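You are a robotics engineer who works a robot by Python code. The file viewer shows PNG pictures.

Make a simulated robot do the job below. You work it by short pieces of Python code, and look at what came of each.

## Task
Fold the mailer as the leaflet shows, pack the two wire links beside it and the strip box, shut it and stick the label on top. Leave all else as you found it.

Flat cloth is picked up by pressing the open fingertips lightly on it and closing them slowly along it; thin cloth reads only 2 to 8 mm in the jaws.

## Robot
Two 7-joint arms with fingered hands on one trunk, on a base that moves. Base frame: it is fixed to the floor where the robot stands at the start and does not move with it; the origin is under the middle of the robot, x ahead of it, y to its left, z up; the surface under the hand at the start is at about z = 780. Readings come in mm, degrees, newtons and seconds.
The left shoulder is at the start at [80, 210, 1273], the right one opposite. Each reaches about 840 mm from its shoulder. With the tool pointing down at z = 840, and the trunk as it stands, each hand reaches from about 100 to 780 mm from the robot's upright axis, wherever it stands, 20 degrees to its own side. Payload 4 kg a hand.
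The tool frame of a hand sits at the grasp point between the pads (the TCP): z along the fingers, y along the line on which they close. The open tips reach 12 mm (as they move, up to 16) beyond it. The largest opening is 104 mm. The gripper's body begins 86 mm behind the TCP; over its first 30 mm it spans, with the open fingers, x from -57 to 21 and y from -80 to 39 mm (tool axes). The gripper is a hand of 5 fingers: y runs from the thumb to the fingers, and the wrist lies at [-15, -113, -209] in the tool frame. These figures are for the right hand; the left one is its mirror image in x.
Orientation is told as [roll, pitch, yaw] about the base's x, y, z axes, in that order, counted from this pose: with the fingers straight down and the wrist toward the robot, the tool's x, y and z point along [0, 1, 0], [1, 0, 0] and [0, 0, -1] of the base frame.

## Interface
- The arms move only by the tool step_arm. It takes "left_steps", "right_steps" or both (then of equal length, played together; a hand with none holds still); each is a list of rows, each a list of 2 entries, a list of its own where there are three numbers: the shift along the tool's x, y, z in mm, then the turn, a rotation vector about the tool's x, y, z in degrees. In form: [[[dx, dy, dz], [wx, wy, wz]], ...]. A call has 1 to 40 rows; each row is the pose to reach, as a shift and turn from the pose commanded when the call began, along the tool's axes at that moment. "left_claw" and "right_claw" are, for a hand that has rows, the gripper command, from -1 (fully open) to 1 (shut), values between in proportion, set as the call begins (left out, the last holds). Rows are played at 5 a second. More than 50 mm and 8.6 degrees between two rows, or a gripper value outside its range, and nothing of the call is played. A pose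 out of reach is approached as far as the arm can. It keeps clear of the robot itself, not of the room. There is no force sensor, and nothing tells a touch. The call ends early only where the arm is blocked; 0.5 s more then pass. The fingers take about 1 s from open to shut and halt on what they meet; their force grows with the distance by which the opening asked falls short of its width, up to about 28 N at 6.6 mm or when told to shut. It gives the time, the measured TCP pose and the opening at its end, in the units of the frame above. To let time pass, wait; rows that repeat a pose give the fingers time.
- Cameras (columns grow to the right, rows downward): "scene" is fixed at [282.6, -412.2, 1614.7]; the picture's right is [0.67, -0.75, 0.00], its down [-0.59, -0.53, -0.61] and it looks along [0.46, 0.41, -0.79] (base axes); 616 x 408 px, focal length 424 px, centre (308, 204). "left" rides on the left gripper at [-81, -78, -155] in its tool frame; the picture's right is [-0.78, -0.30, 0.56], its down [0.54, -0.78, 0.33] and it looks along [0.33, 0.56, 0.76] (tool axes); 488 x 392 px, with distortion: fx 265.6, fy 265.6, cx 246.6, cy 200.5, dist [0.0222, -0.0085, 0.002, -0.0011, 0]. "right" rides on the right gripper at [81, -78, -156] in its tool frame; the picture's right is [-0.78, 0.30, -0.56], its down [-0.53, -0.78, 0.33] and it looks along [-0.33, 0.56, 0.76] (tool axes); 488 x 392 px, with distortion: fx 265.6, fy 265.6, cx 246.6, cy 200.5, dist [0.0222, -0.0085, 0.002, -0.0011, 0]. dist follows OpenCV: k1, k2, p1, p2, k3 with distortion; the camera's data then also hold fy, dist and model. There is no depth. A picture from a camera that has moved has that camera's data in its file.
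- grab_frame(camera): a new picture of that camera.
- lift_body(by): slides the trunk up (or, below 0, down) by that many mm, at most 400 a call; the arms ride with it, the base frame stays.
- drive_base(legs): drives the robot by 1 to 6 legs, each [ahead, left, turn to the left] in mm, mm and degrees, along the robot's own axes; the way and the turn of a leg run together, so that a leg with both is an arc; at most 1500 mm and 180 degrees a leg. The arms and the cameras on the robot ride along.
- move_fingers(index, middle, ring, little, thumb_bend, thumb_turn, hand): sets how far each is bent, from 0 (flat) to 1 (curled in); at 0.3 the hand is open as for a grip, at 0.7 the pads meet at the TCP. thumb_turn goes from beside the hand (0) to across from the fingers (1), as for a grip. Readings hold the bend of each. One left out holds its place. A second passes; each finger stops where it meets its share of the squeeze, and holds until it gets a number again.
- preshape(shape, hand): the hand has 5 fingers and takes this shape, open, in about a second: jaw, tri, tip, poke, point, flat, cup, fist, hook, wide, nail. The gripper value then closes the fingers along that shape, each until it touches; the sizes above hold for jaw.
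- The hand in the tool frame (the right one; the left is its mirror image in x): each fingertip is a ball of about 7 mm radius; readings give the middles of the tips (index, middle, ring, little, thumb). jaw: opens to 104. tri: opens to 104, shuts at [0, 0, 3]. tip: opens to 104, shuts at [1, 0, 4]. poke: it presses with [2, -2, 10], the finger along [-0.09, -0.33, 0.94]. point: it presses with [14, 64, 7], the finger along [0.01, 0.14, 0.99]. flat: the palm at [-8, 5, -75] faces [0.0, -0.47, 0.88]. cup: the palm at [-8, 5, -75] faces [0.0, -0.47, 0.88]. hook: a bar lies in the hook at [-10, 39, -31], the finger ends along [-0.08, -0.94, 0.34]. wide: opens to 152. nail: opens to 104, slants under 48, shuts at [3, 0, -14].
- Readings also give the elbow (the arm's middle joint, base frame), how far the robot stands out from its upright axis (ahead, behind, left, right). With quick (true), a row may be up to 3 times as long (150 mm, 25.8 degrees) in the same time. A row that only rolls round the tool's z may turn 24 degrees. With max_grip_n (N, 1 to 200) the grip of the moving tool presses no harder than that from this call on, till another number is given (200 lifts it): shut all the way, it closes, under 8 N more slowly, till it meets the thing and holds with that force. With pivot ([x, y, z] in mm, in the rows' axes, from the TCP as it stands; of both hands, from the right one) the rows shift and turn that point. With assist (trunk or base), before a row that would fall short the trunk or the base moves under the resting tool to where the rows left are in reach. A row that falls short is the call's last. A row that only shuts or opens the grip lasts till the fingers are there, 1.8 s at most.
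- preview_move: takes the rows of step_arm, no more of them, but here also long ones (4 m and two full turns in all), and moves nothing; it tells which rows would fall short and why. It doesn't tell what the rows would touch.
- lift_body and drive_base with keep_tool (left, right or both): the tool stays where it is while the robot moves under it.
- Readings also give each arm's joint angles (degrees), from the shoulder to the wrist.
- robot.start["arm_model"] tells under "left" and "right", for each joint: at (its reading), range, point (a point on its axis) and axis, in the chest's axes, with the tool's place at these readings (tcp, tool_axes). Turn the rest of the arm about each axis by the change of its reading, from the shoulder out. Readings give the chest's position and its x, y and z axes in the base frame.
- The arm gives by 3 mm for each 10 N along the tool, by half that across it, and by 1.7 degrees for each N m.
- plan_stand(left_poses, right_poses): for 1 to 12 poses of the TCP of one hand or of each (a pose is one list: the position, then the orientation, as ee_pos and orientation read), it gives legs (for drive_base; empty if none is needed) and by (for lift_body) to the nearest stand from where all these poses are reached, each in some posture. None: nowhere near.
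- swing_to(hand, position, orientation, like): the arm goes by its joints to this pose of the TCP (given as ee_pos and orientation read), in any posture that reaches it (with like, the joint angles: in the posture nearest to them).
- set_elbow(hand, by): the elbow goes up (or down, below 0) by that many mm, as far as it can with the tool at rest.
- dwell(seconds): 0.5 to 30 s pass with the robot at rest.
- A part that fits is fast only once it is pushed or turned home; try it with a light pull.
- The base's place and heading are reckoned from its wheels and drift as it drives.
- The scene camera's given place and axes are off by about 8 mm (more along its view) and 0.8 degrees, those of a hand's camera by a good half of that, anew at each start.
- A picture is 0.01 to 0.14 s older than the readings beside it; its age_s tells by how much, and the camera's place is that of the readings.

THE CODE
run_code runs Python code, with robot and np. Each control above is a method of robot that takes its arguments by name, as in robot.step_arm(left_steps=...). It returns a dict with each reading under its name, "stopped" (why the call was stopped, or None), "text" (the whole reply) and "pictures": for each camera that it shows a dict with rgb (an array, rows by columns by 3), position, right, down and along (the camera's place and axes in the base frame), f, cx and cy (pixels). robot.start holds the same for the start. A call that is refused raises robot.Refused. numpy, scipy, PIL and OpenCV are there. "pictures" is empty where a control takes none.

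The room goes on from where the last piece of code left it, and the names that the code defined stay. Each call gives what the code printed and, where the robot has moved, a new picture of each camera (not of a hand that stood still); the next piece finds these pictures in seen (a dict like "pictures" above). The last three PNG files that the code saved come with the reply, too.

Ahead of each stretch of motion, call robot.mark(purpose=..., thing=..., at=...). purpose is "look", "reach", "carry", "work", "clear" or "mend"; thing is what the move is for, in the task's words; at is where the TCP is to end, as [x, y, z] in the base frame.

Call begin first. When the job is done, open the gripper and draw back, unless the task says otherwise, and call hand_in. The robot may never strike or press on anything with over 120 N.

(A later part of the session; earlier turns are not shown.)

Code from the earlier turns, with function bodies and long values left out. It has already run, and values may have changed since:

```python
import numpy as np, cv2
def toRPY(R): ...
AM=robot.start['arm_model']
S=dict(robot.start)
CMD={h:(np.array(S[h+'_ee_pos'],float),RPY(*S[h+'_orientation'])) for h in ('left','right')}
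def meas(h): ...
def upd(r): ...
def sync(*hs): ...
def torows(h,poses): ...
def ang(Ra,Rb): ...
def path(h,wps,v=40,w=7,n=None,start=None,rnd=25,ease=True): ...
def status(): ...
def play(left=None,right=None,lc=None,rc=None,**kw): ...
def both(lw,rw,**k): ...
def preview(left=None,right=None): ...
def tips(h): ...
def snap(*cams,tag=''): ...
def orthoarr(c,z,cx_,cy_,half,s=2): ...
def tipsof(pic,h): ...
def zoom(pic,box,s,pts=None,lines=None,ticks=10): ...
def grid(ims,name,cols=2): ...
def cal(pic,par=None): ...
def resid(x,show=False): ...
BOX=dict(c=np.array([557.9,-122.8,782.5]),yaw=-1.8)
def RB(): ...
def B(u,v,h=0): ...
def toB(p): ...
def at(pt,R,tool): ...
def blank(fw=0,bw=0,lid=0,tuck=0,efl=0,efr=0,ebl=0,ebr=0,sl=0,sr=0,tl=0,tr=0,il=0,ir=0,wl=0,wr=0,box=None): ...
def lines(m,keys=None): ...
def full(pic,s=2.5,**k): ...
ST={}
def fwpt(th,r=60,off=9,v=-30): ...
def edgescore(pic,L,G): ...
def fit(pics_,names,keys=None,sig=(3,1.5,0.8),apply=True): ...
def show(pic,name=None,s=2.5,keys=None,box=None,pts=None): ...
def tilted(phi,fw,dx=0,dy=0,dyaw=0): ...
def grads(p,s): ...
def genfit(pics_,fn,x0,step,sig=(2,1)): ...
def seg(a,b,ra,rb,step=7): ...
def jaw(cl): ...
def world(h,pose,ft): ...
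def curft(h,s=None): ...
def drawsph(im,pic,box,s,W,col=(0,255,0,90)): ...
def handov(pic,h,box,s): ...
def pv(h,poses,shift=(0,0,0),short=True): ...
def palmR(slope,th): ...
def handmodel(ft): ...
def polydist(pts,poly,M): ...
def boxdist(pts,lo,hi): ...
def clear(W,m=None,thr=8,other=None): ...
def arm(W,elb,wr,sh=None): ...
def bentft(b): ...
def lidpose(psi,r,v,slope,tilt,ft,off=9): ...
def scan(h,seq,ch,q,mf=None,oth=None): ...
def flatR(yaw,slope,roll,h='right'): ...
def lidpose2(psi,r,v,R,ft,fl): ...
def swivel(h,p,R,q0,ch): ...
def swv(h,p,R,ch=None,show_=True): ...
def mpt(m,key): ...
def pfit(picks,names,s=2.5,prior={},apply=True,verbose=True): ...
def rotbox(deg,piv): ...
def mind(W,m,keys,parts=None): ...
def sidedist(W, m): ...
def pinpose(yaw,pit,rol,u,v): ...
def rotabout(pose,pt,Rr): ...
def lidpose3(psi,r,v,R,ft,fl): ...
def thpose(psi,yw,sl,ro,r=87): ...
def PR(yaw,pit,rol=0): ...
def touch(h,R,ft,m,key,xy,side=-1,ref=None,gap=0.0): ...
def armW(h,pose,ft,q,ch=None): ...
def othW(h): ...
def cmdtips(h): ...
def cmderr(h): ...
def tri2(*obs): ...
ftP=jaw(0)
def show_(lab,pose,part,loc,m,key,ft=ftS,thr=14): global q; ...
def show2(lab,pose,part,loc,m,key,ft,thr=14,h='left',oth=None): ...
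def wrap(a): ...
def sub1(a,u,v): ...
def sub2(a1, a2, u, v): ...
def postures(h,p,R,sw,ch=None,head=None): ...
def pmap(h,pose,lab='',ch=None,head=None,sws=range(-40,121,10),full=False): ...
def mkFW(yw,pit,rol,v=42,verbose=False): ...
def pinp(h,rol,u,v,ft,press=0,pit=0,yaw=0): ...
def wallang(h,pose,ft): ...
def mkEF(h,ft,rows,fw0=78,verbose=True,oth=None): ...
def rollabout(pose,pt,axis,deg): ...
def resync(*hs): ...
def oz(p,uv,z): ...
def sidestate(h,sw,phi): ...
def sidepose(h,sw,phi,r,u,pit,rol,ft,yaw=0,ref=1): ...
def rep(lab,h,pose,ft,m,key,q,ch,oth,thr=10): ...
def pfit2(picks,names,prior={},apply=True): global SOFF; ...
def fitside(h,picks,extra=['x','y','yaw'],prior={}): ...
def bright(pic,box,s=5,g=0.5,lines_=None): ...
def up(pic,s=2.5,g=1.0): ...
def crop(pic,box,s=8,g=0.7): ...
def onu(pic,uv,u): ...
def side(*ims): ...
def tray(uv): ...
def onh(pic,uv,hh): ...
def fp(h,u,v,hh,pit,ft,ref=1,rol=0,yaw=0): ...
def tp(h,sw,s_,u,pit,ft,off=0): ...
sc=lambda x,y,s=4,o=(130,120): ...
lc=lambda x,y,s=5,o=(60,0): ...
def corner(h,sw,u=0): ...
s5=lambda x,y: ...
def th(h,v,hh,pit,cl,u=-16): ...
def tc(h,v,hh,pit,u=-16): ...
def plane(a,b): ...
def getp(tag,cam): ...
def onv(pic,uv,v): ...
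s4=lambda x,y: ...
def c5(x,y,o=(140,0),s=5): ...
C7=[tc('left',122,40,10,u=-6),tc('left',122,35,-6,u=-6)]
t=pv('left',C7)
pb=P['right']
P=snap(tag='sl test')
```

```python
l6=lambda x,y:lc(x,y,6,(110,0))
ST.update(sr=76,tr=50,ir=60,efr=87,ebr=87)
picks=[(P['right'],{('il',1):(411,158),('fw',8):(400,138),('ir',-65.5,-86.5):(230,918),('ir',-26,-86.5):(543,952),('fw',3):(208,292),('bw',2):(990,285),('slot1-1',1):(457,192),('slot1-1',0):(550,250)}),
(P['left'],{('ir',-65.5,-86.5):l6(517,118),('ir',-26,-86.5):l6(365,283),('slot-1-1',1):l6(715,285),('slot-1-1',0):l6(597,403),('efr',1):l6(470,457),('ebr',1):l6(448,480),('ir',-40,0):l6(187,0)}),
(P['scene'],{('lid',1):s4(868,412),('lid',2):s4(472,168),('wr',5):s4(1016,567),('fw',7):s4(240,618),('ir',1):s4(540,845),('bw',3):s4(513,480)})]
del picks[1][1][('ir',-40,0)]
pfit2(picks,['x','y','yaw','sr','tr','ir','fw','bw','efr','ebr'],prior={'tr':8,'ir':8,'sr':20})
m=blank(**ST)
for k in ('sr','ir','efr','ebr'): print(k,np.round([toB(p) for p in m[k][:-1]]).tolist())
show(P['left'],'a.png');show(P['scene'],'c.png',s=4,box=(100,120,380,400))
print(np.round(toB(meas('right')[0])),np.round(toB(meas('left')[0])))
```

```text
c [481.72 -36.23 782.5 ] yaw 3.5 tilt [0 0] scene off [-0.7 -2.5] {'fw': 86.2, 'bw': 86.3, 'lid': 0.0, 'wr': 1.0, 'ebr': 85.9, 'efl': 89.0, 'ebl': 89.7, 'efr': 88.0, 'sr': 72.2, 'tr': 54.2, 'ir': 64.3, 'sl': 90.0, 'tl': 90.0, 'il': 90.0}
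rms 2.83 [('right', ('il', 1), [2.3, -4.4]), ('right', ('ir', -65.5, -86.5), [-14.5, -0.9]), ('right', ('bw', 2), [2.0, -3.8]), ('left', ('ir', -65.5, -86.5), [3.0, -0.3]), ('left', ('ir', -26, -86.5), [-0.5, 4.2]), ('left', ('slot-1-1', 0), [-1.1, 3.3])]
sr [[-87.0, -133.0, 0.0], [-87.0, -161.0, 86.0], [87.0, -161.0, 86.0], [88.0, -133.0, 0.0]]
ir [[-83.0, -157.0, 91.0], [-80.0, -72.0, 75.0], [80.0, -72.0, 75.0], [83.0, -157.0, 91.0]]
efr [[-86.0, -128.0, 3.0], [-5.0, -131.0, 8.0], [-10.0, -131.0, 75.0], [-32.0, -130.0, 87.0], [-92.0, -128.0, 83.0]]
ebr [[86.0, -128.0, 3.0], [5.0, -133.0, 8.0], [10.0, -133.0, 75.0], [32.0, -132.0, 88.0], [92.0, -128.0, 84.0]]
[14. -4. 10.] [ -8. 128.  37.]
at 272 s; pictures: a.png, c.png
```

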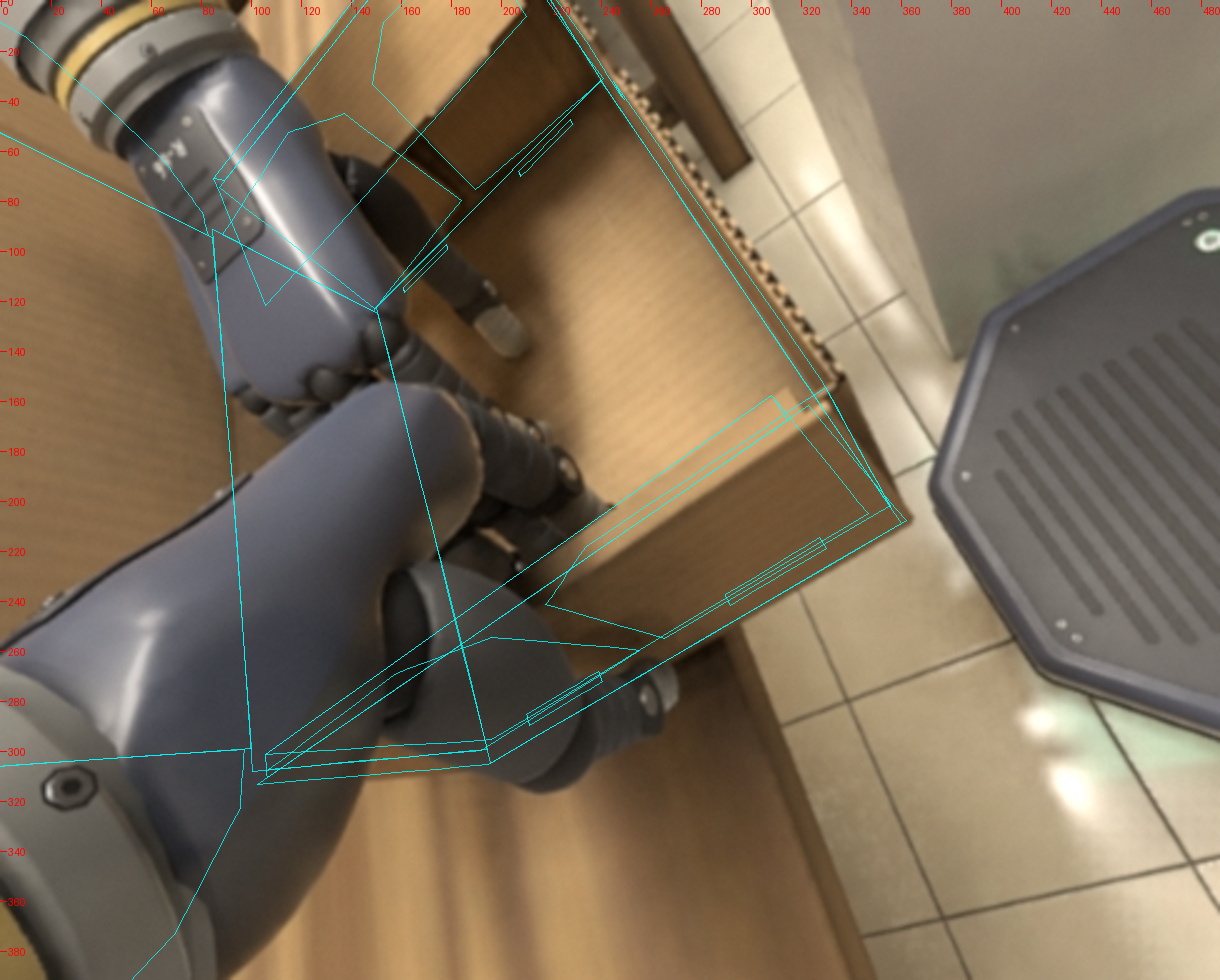

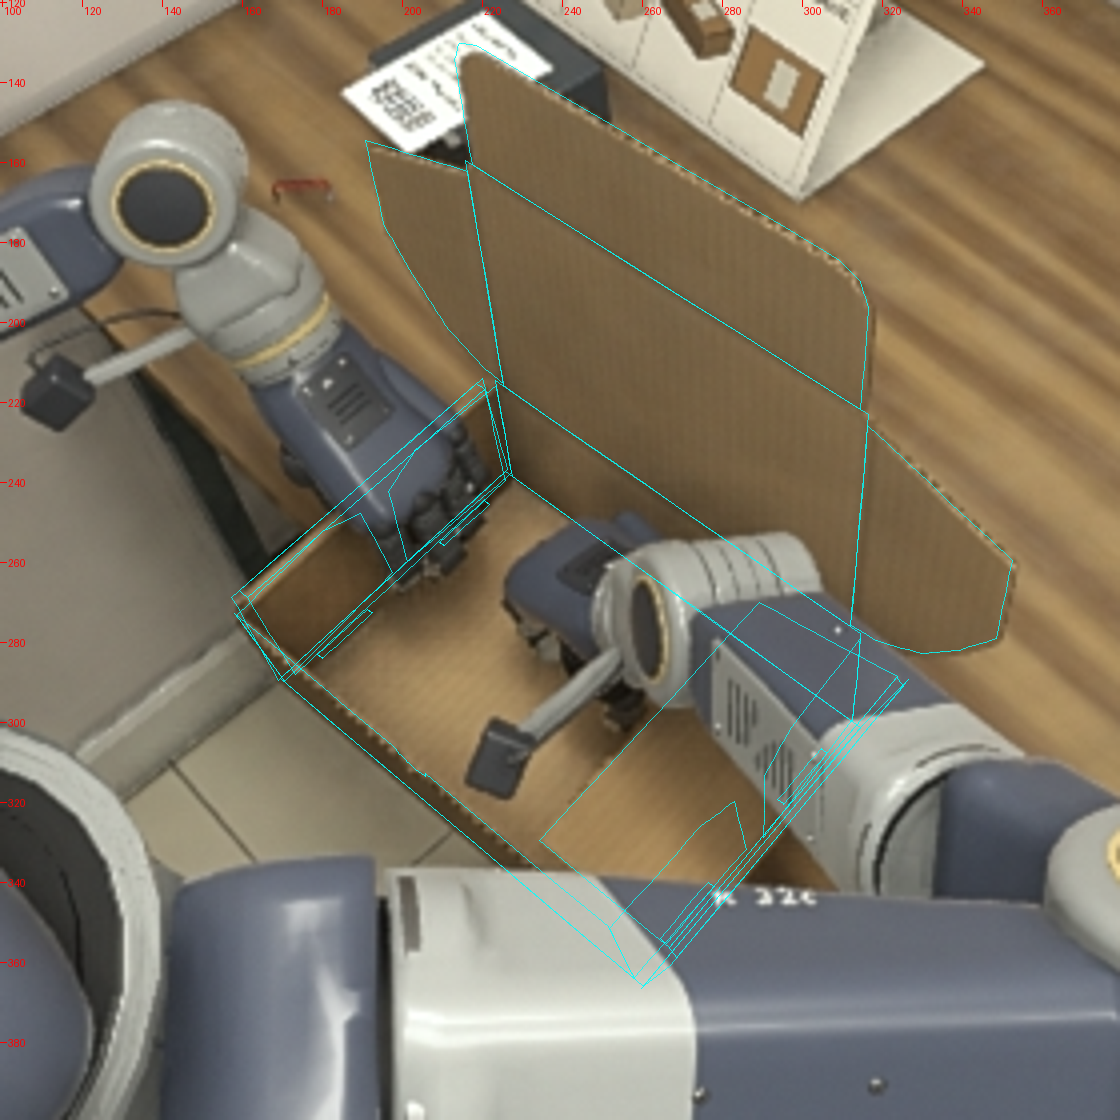

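```python
m=blank(**ST)
pinL=pinp('left',0,12,34,ftP,press=10,yaw=8)
hvL=(pinL[0]+[0,0,22],pinL[1])
gR=tc('right',117,74,-5,u=-10)
L1=path('left',[tc('left',130,70,-3,u=-6),tc('left',132,118,0,u=-4)],v=18,w=5,rnd=10)
R1=path('right',[(CMD['right'][0]+[0,4,60],CMD['right'][1]),(B(6,-22,122),PR(86+BOX['yaw'],0,0))],v=24,w=5,rnd=14)
R2=path('right',[tc('right',100,124,-3,u=-8),tc('right',117,108,-5,u=-10),gR],v=22,w=5,rnd=14,start=R1[-1])
L2=[L1[-1]]+path('left',[(pinL[0]+[0,12,112],pinL[1]),hvL],v=26,w=6,rnd=18,start=L1[-1])+path('left',[pinL],n=4,start=hvL,ease=False)
for LL,RR,fr in ((L1,R1,ftP),(L2,R2,jaw(-1))):
    for i in range(max(len(LL),len(RR))):
        Wl=world('left',LL[min(i,len(LL)-1)],ftP);Wr=world('right',RR[min(i,len(RR)-1)],fr)
        print(i,'L',clear(Wl,{k:v for k,v in m.items() if k!='base'},thr=6,other=Wr),'| R',clear(Wr,{k:v for k,v in m.items() if k!='base'},thr=6))
print(pv('left',L1+L2),pv('right',R1+R2))
```

```text
0 L  | R 
1 L  | R 
2 L  | R 
3 L  | R 
4 L  | R 
5 L  | R 
6 L  | R 
0 L  | R 
1 L  | R 
2 L  | R 
3 L  | R 
4 L  | R 
5 L  | R 
6 L  | R index-ir 6, middle-ir 5
7 L  | R index-ir 4, middle-ir 6, ring-ir 6, thumb-sr 4, thumb-tr 4
8 L  | R index-ir 4, middle-ir 6, ring-ir 6, thumb-sr 4, thumb-tr 4
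9 L  | R index-ir 4, middle-ir 6, ring-ir 6, thumb-sr 4, thumb-tr 4
10 L  | R index-ir 4, middle-ir 6, ring-ir 6, thumb-sr 4, thumb-tr 4
11 L index-TABLE2 4, middle-TABLE2 4, thumb-TABLE2 4 | R index-ir 4, middle-ir 6, ring-ir 6, thumb-sr 4, thumb-tr 4
12 L index-TABLE2 -1, middle-TABLE2 -2, ring-TABLE2 2, thumb-TABLE2 -1 | R index-ir 4, middle-ir 6, ring-ir 6, thumb-sr 4, thumb-tr 4
13 L index-TABLE2 -6, middle-TABLE2 -7, ring-TABLE2 -3, thumb-TABLE2 -6 | R index-ir 4, middle-ir 6, ring-ir 6, thumb-sr 4, thumb-tr 4
left hand would fall short: row 2, 3, 4, 5, 6, 7, 8, 9, 10, 11, 12, 13, 14, 15, 16, 17 (row 2: joint 1 at its end (1 is at the shoulder); short by 12.0 mm and 1.0 degrees; another posture of the arm reaches the last pose; with assist the robot looks for a place from which the rows are in reach) every row is in reach
at 272 s; pictures: scene
```

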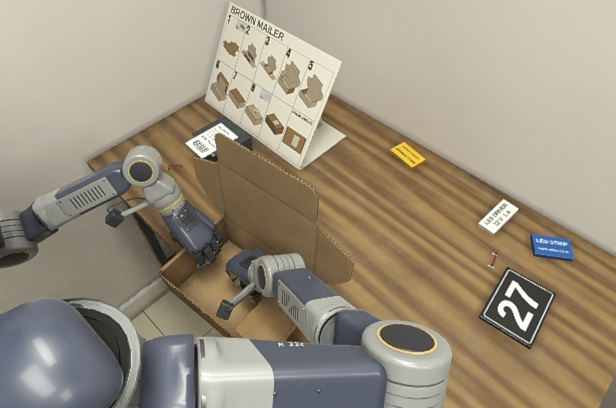

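```python
print(AM['left']['range'])
for yw,pit in ((0,12),(-10,8),(-12,14),(-18,10),(-20,4)):
    def tl(v,hh,p_,y_,u=-6): return (B(u,v,hh),PR(-90-y_+BOX['yaw'],p_,0))
    pinL=pinp('left',0,12,34,ftP,press=10,yaw=max(8,-yw));hvL=(pinL[0]+[0,0,22],pinL[1])
    L1=path('left',[tl(130,62,pit*.7,yw*.4),tl(132,122,pit,yw)],v=18,w=5,rnd=10)
    L2=[L1[-1]]+path('left',[(pinL[0]+[0,12,116],PR(-90-yw+BOX['yaw'],pit*.6,0)),hvL],v=26,w=6,rnd=18,start=L1[-1])+path('left',[pinL],n=4,start=hvL,ease=False)
    print(yw,pit,pv('left',L1+L2)[:200])
```

```text
[[-107.0, 107.0], [-66.0, 124.0], [-147.0, 147.0], [2.0, 147.0], [-164.0, 164.0], [-115.0, 115.0], [-172.0, 172.0]]
0 12 left hand would fall short: row 11, 12, 13, 14, 15, 16, 17, 18, 19, 20, 21, 22 (row 11: joint 1 at its end (1 is at the shoulder); short by 16.0 mm and 1.0 degrees; another posture of the arm reaches 
-10 8 left hand would fall short: row 10, 11, 12, 13, 14, 15, 16, 17, 18, 19, 20, 21 (row 10: joint 1 at its end (1 is at the shoulder); short by 5.0 mm and 0.0 degrees; another posture of the arm reaches t
-12 14 left hand would fall short: row 13, 14, 15, 16, 17, 18, 19, 20, 21, 22 (row 13: joint 1 at its end (1 is at the shoulder); short by 25.0 mm and 2.0 degrees; another posture of the arm reaches the last
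-18 10 every row is in reach
-20 4 every row is in reach
at 272 s; pictures: scene
```

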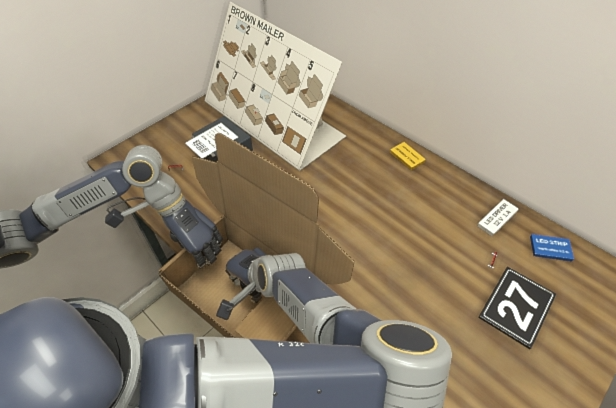

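```python
for LL,RR,fr in ((L1,R1,ftP),(L2,R2,jaw(-1))):
    for i in range(max(len(LL),len(RR))):
        Wl=world('left',LL[min(i,len(LL)-1)],ftP);Wr=world('right',RR[min(i,len(RR)-1)],fr)
        c_=clear(Wl,{k:v for k,v in m.items() if k!='base'},thr=6,other=Wr)
        if c_: print(i,c_)
robot.mark(purpose='reach',thing='mailer: left hand pins the base, right hand goes to the right roll flap',at=gR[0].tolist())
if play(left=L1,right=R1,lc=0,rc=0):
    play(left=L2,right=R2,rc=-1)
status();P=snap(tag='swap3')
show(P['left'],'a.png');show(P['right'],'b.png');show(P['scene'],'c.png',s=5,box=(130,200,380,400))
```

```text
11 index-TABLE2 4, middle-TABLE2 4, thumb-TABLE2 4
12 index-TABLE2 -1, middle-TABLE2 -2, ring-TABLE2 2, thumb-TABLE2 -1
13 index-TABLE2 -6, middle-TABLE2 -7, ring-TABLE2 -3, thumb-TABLE2 -6
left [495.6  -3.7 795. ] [  0.1  -0.2 -66.5] err [ 1.1 -2.9 10. ] dang [-0.1 -0.2 -0. ] gap 52.8 q [-64.3, 0.4, 42.2, 100.5, 26.0, -74.0, -46.0] elb [192.7, 216.7, 928.9]
right [ 476.6 -153.5  856.4] [-0.3  5.1 93.5] err [-2.4  0.1 -0.1] dang [-0.1 -0.3 -0. ] gap 102.7 q [58.7, 84.5, -121.0, 107.0, 104.9, -40.9, -59.2] elb [353.7, -474.4, 1207.6]
t 279.3 chest [131.0, -1.1, 1228.5] [126.8, 1.9, 0.3]
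at 279 s; pictures: scene, right, left, a.png, b.png, c.png
```

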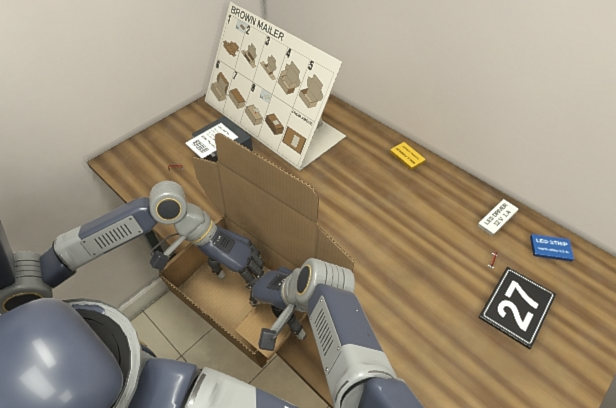

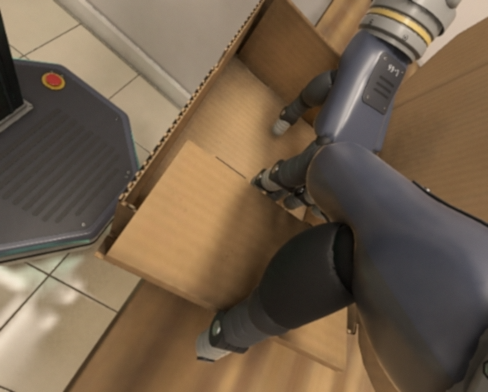

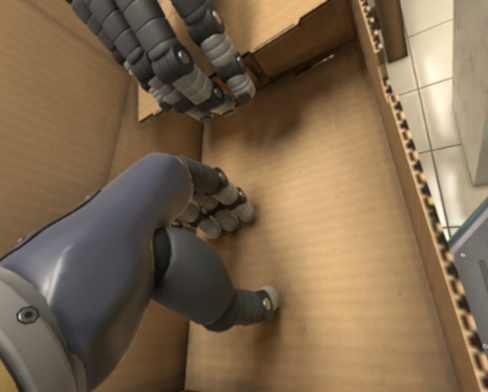

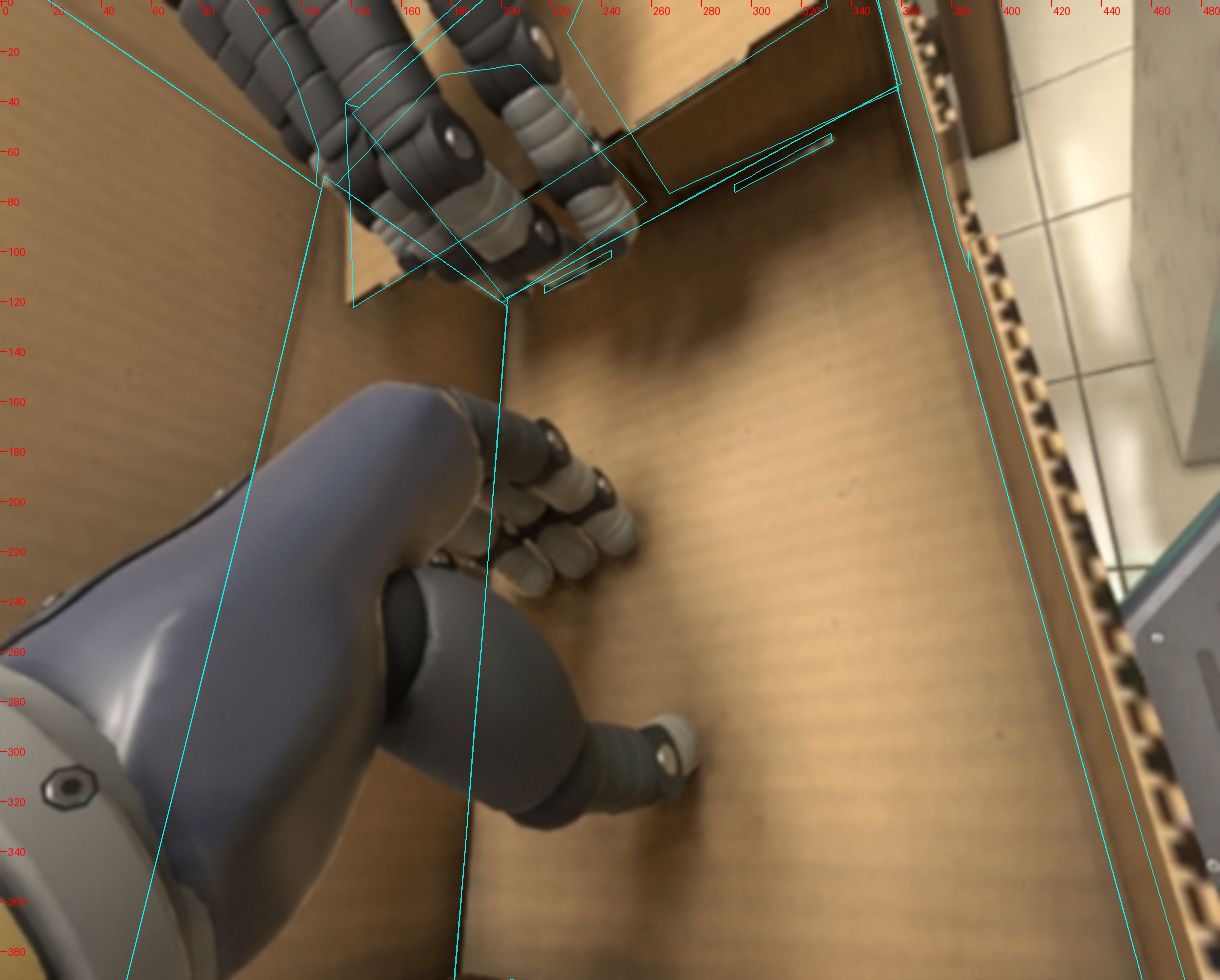

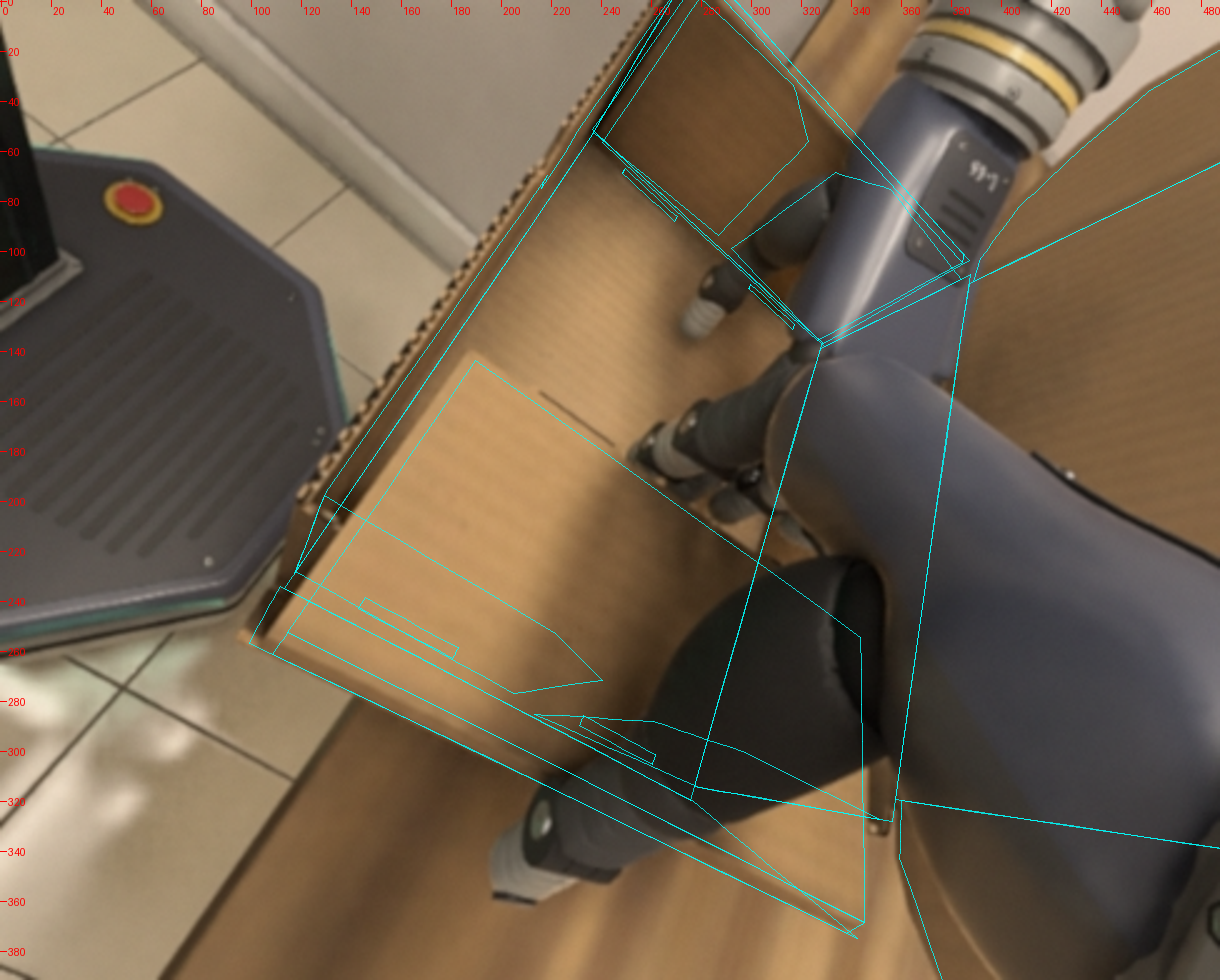

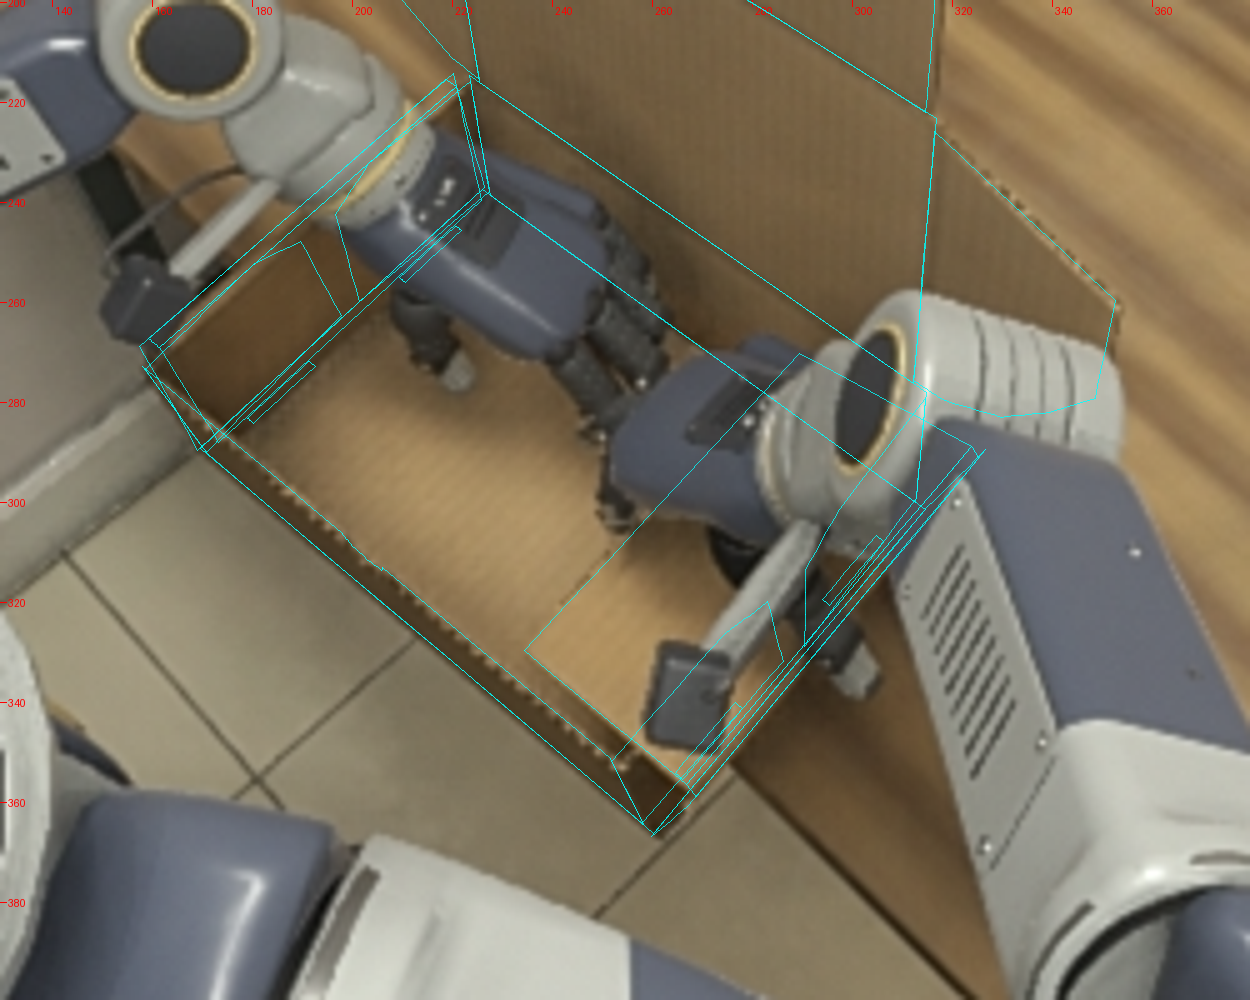

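```python
p0,R0_=CMD['right'];u0=toB(p0)[0]
ct=(corner('right',72,u0)-p0)@R0_;print(ct)
AR=[at(corner('right',sw,u0),PR(90+BOX['yaw'],pit,0),ct) for sw,pit in ((73,3),(81,8),(91,10))]
rows=[CMD['right']]*2+path('right',AR,v=7,w=4,rnd=5)
print([clear(world('right',p_,jaw(-.7)),None,thr=5,other=world('left',meas('left'),curft('left'))) for p_ in rows[-2:]])
t=pv('right',rows);print(t,len(rows))
if 'every row' in t:
    robot.mark(purpose='mend',thing='mailer: right side wall upright again, flap held clear of the ears',at=AR[-1][0].tolist())
    play(right=rows,rc=-0.6,max_grip_n=14)
    status();P=snap(tag='wall up 4');print(S['right_fingertips']);print(np.round([toB(t) for t in tips('right')]))
    ST.update(sr=89,tr=25,ir=62,efr=90,ebr=90)
    crop(P['left'],(100,0,380,190),5,0.4).save('a.png');show(P['right'],'b.png');show(P['scene'],'c.png',s=5,box=(130,200,380,400))
```

```text
[  0.   -44.66  -7.73]
['', '']
every row is in reach 10
left [495.4  -5.1 794.1] [  0.2  -0.2 -66.4] err [ 0.9 -4.3  9.1] dang [-0.1 -0.3  0.1] gap 50.2 q [-64.3, 0.3, 42.2, 100.4, 25.9, -73.8, -45.9] elb [192.7, 216.7, 928.9]
right [ 476.1 -126.6  872.1] [-0.2 -9.7 93.8] err [-1.  -3.8 -0.5] dang [-0.3 -0.2  0.2] gap 88.9 q [66.9, 74.1, -115.7, 104.0, 115.3, -46.6, -75.7] elb [311.5, -483.8, 1154.9]
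t 282.0 chest [131.5, -3.2, 1228.3] [126.8, 1.8, 0.3]
[[5.7, 48.7, 5.6], [-11.2, 47.5, 5.0], [-26.6, 46.3, -0.1], [-39.8, 45.3, -14.2], [0.8, -53.4, 2.3]]
[[ -17.  -41.   92.]
 [  -0.  -42.   93.]
 [  15.  -44.   98.]
 [  28.  -47.  111.]
 [ -12. -142.   78.]]
at 282 s; pictures: scene, right, a.png, b.png, c.png
```

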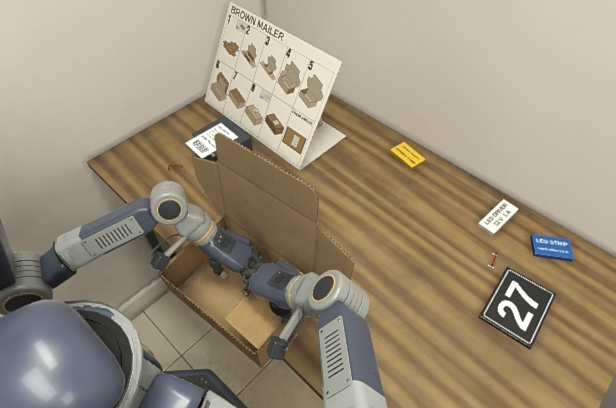

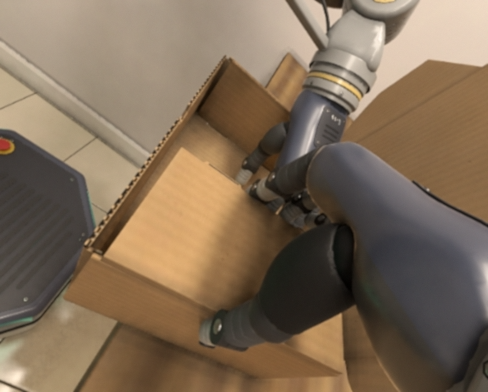

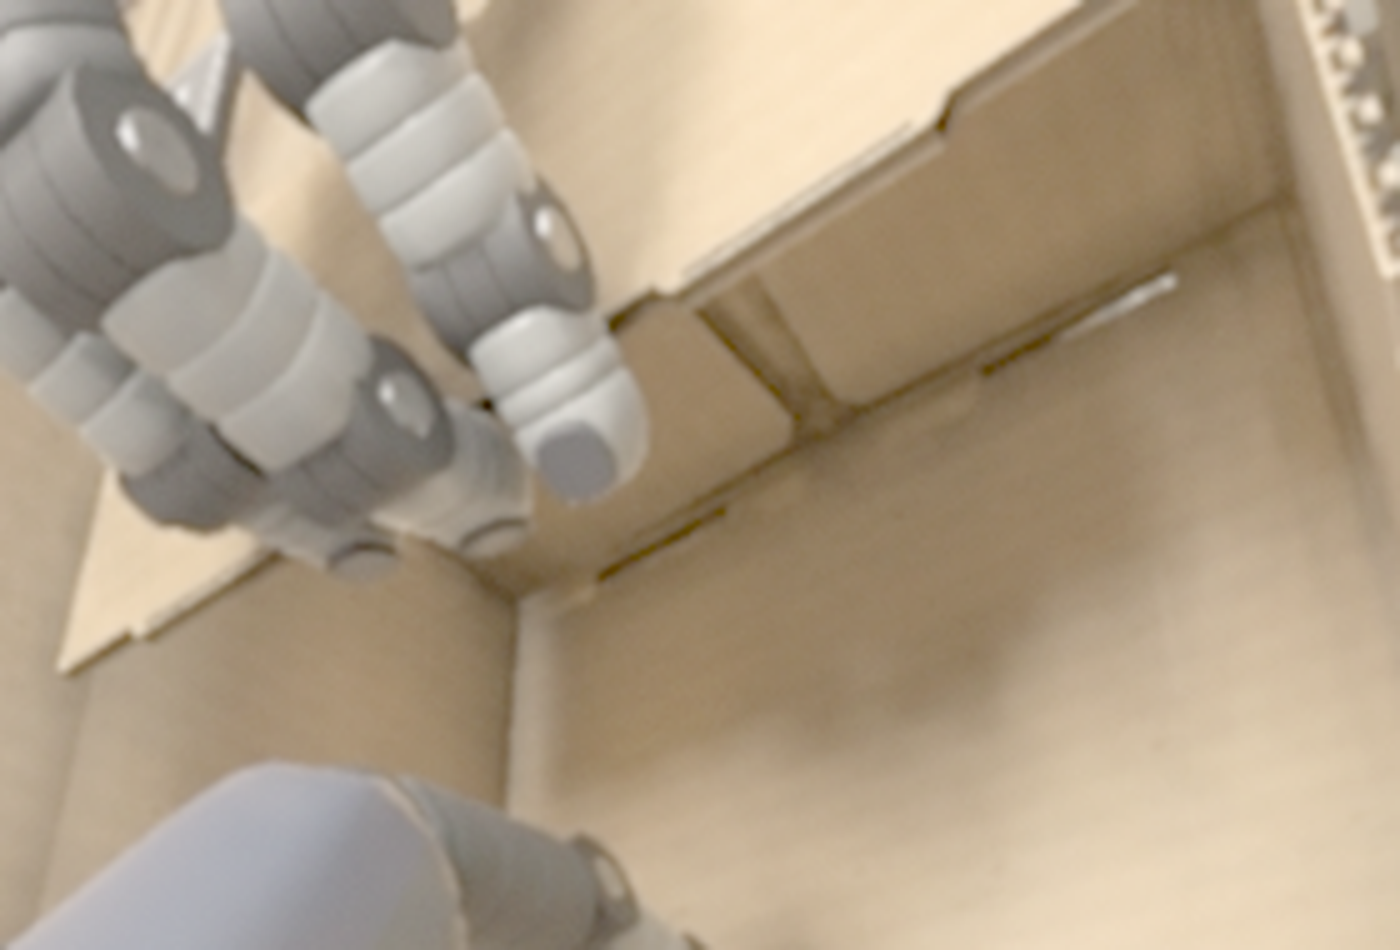

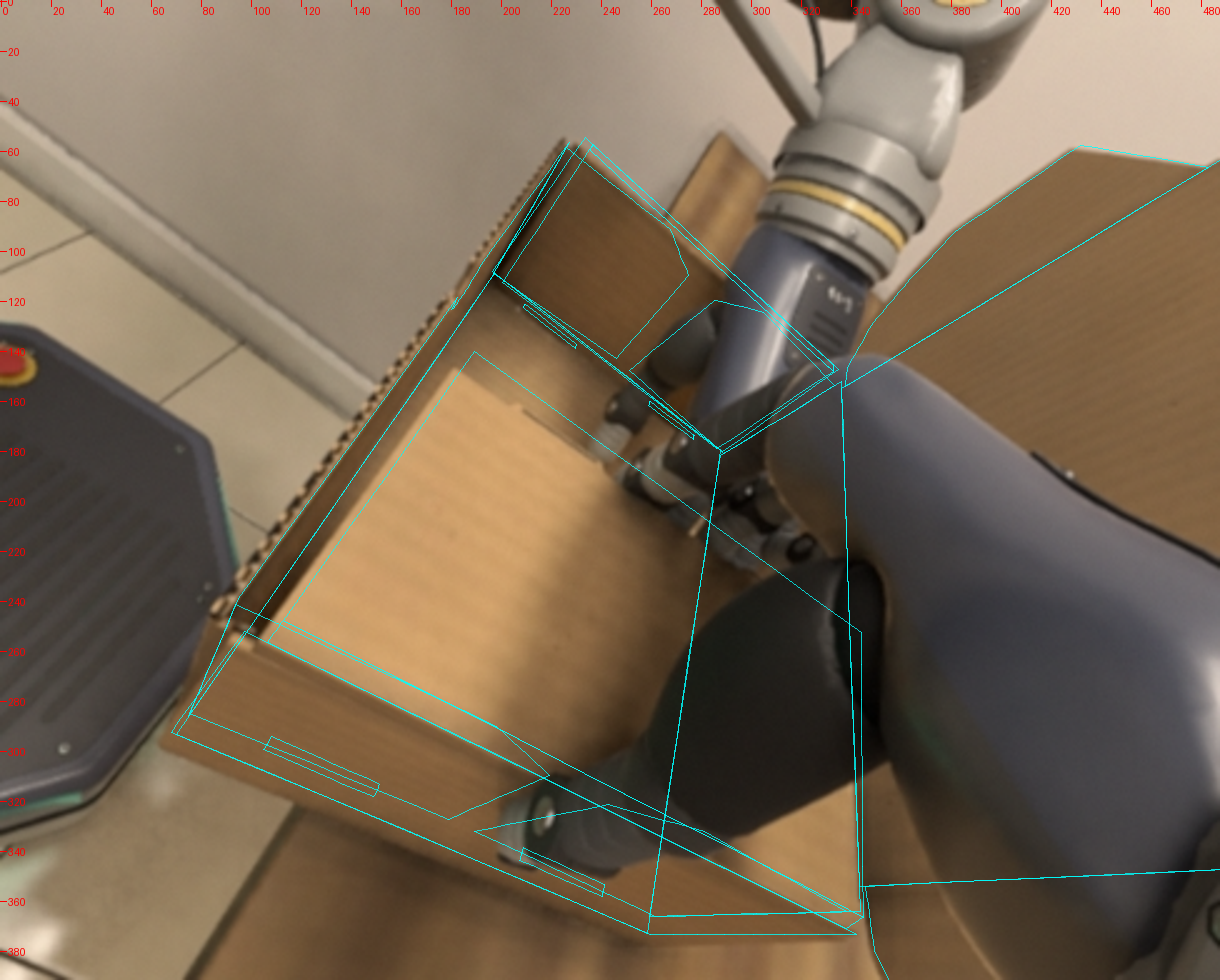

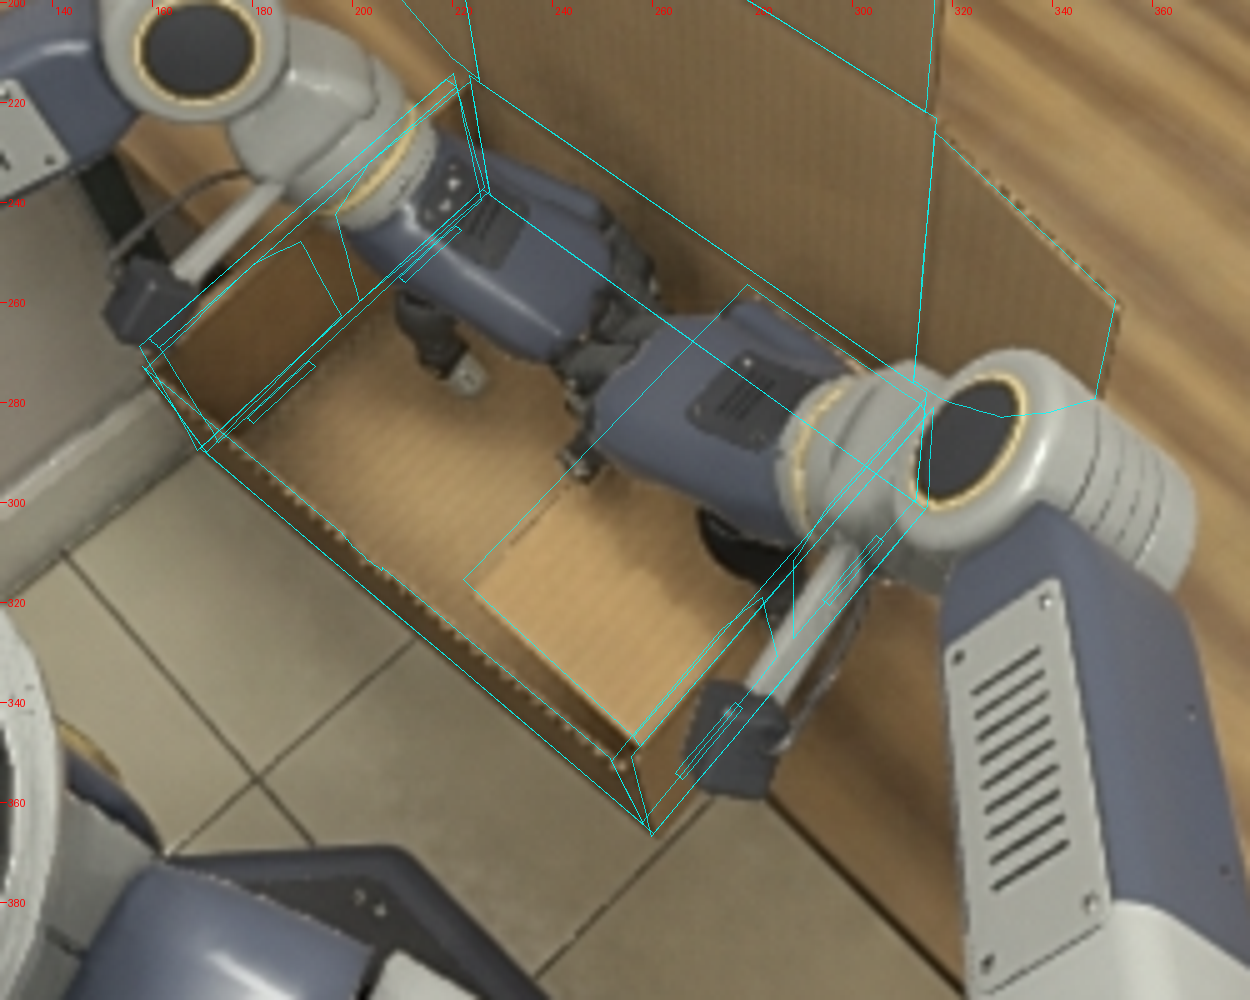

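```python
import inspect
status()
print(BOX, ST)
```

```text
left [495.4  -5.1 794.1] [  0.2  -0.2 -66.4] err [ 0.9 -4.3  9.1] dang [-0.1 -0.3  0.1] gap 50.2 q [-64.3, 0.3, 42.2, 100.4, 25.9, -73.8, -45.9] elb [192.7, 216.7, 928.9]
right [ 476.1 -126.6  872.1] [-0.2 -9.7 93.8] err [-1.  -3.8 -0.5] dang [-0.3 -0.2  0.2] gap 88.9 q [66.9, 74.1, -115.7, 104.0, 115.3, -46.6, -75.7] elb [311.5, -483.8, 1154.9]
t 282.0 chest [131.5, -3.2, 1228.3] [126.8, 1.8, 0.3]
{'c': array([481.72, -36.23, 782.5 ]), 'yaw': np.float64(3.5410827286358213), 'tilt': (0, 0)} {'fw': np.float64(86.17137154970638), 'bw': np.float64(86.27460987610365), 'lid': 0, 'wr': 1, 'ebr': 90, 'efl': 89, 'ebl': np.float64(89.740046361911), 'efr': 90, 'sr': 89, 'tr': 25, 'ir': 62, 'sl': 90, 'tl': 90, 'il': 90}
at 282 s; pictures: none, as the robot has not moved
```

```python
P=snap(tag='ctx start')
up(P['left'],2.5,0.8).save('l.png'); up(P['right'],2.5,0.8).save('r.png'); up(P['scene'],2.5,0.9).save('s.png')
print(np.round([toB(t) for t in tips('right')],1))
print(np.round(toB(CMD['right'][0]),1), toRPY(CMD['right'][1]))
```

```text
[[ -17.1  -40.9   92.3]
 [  -0.2  -42.1   92.7]
 [  15.2  -44.1   97.6]
 [  28.4  -47.4  111.4]
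 [ -11.7 -142.1   78.3]]
[-10.  -86.1  90.1] [ -0.   -10.    93.54]
at 282 s; pictures: l.png, r.png, s.png
```

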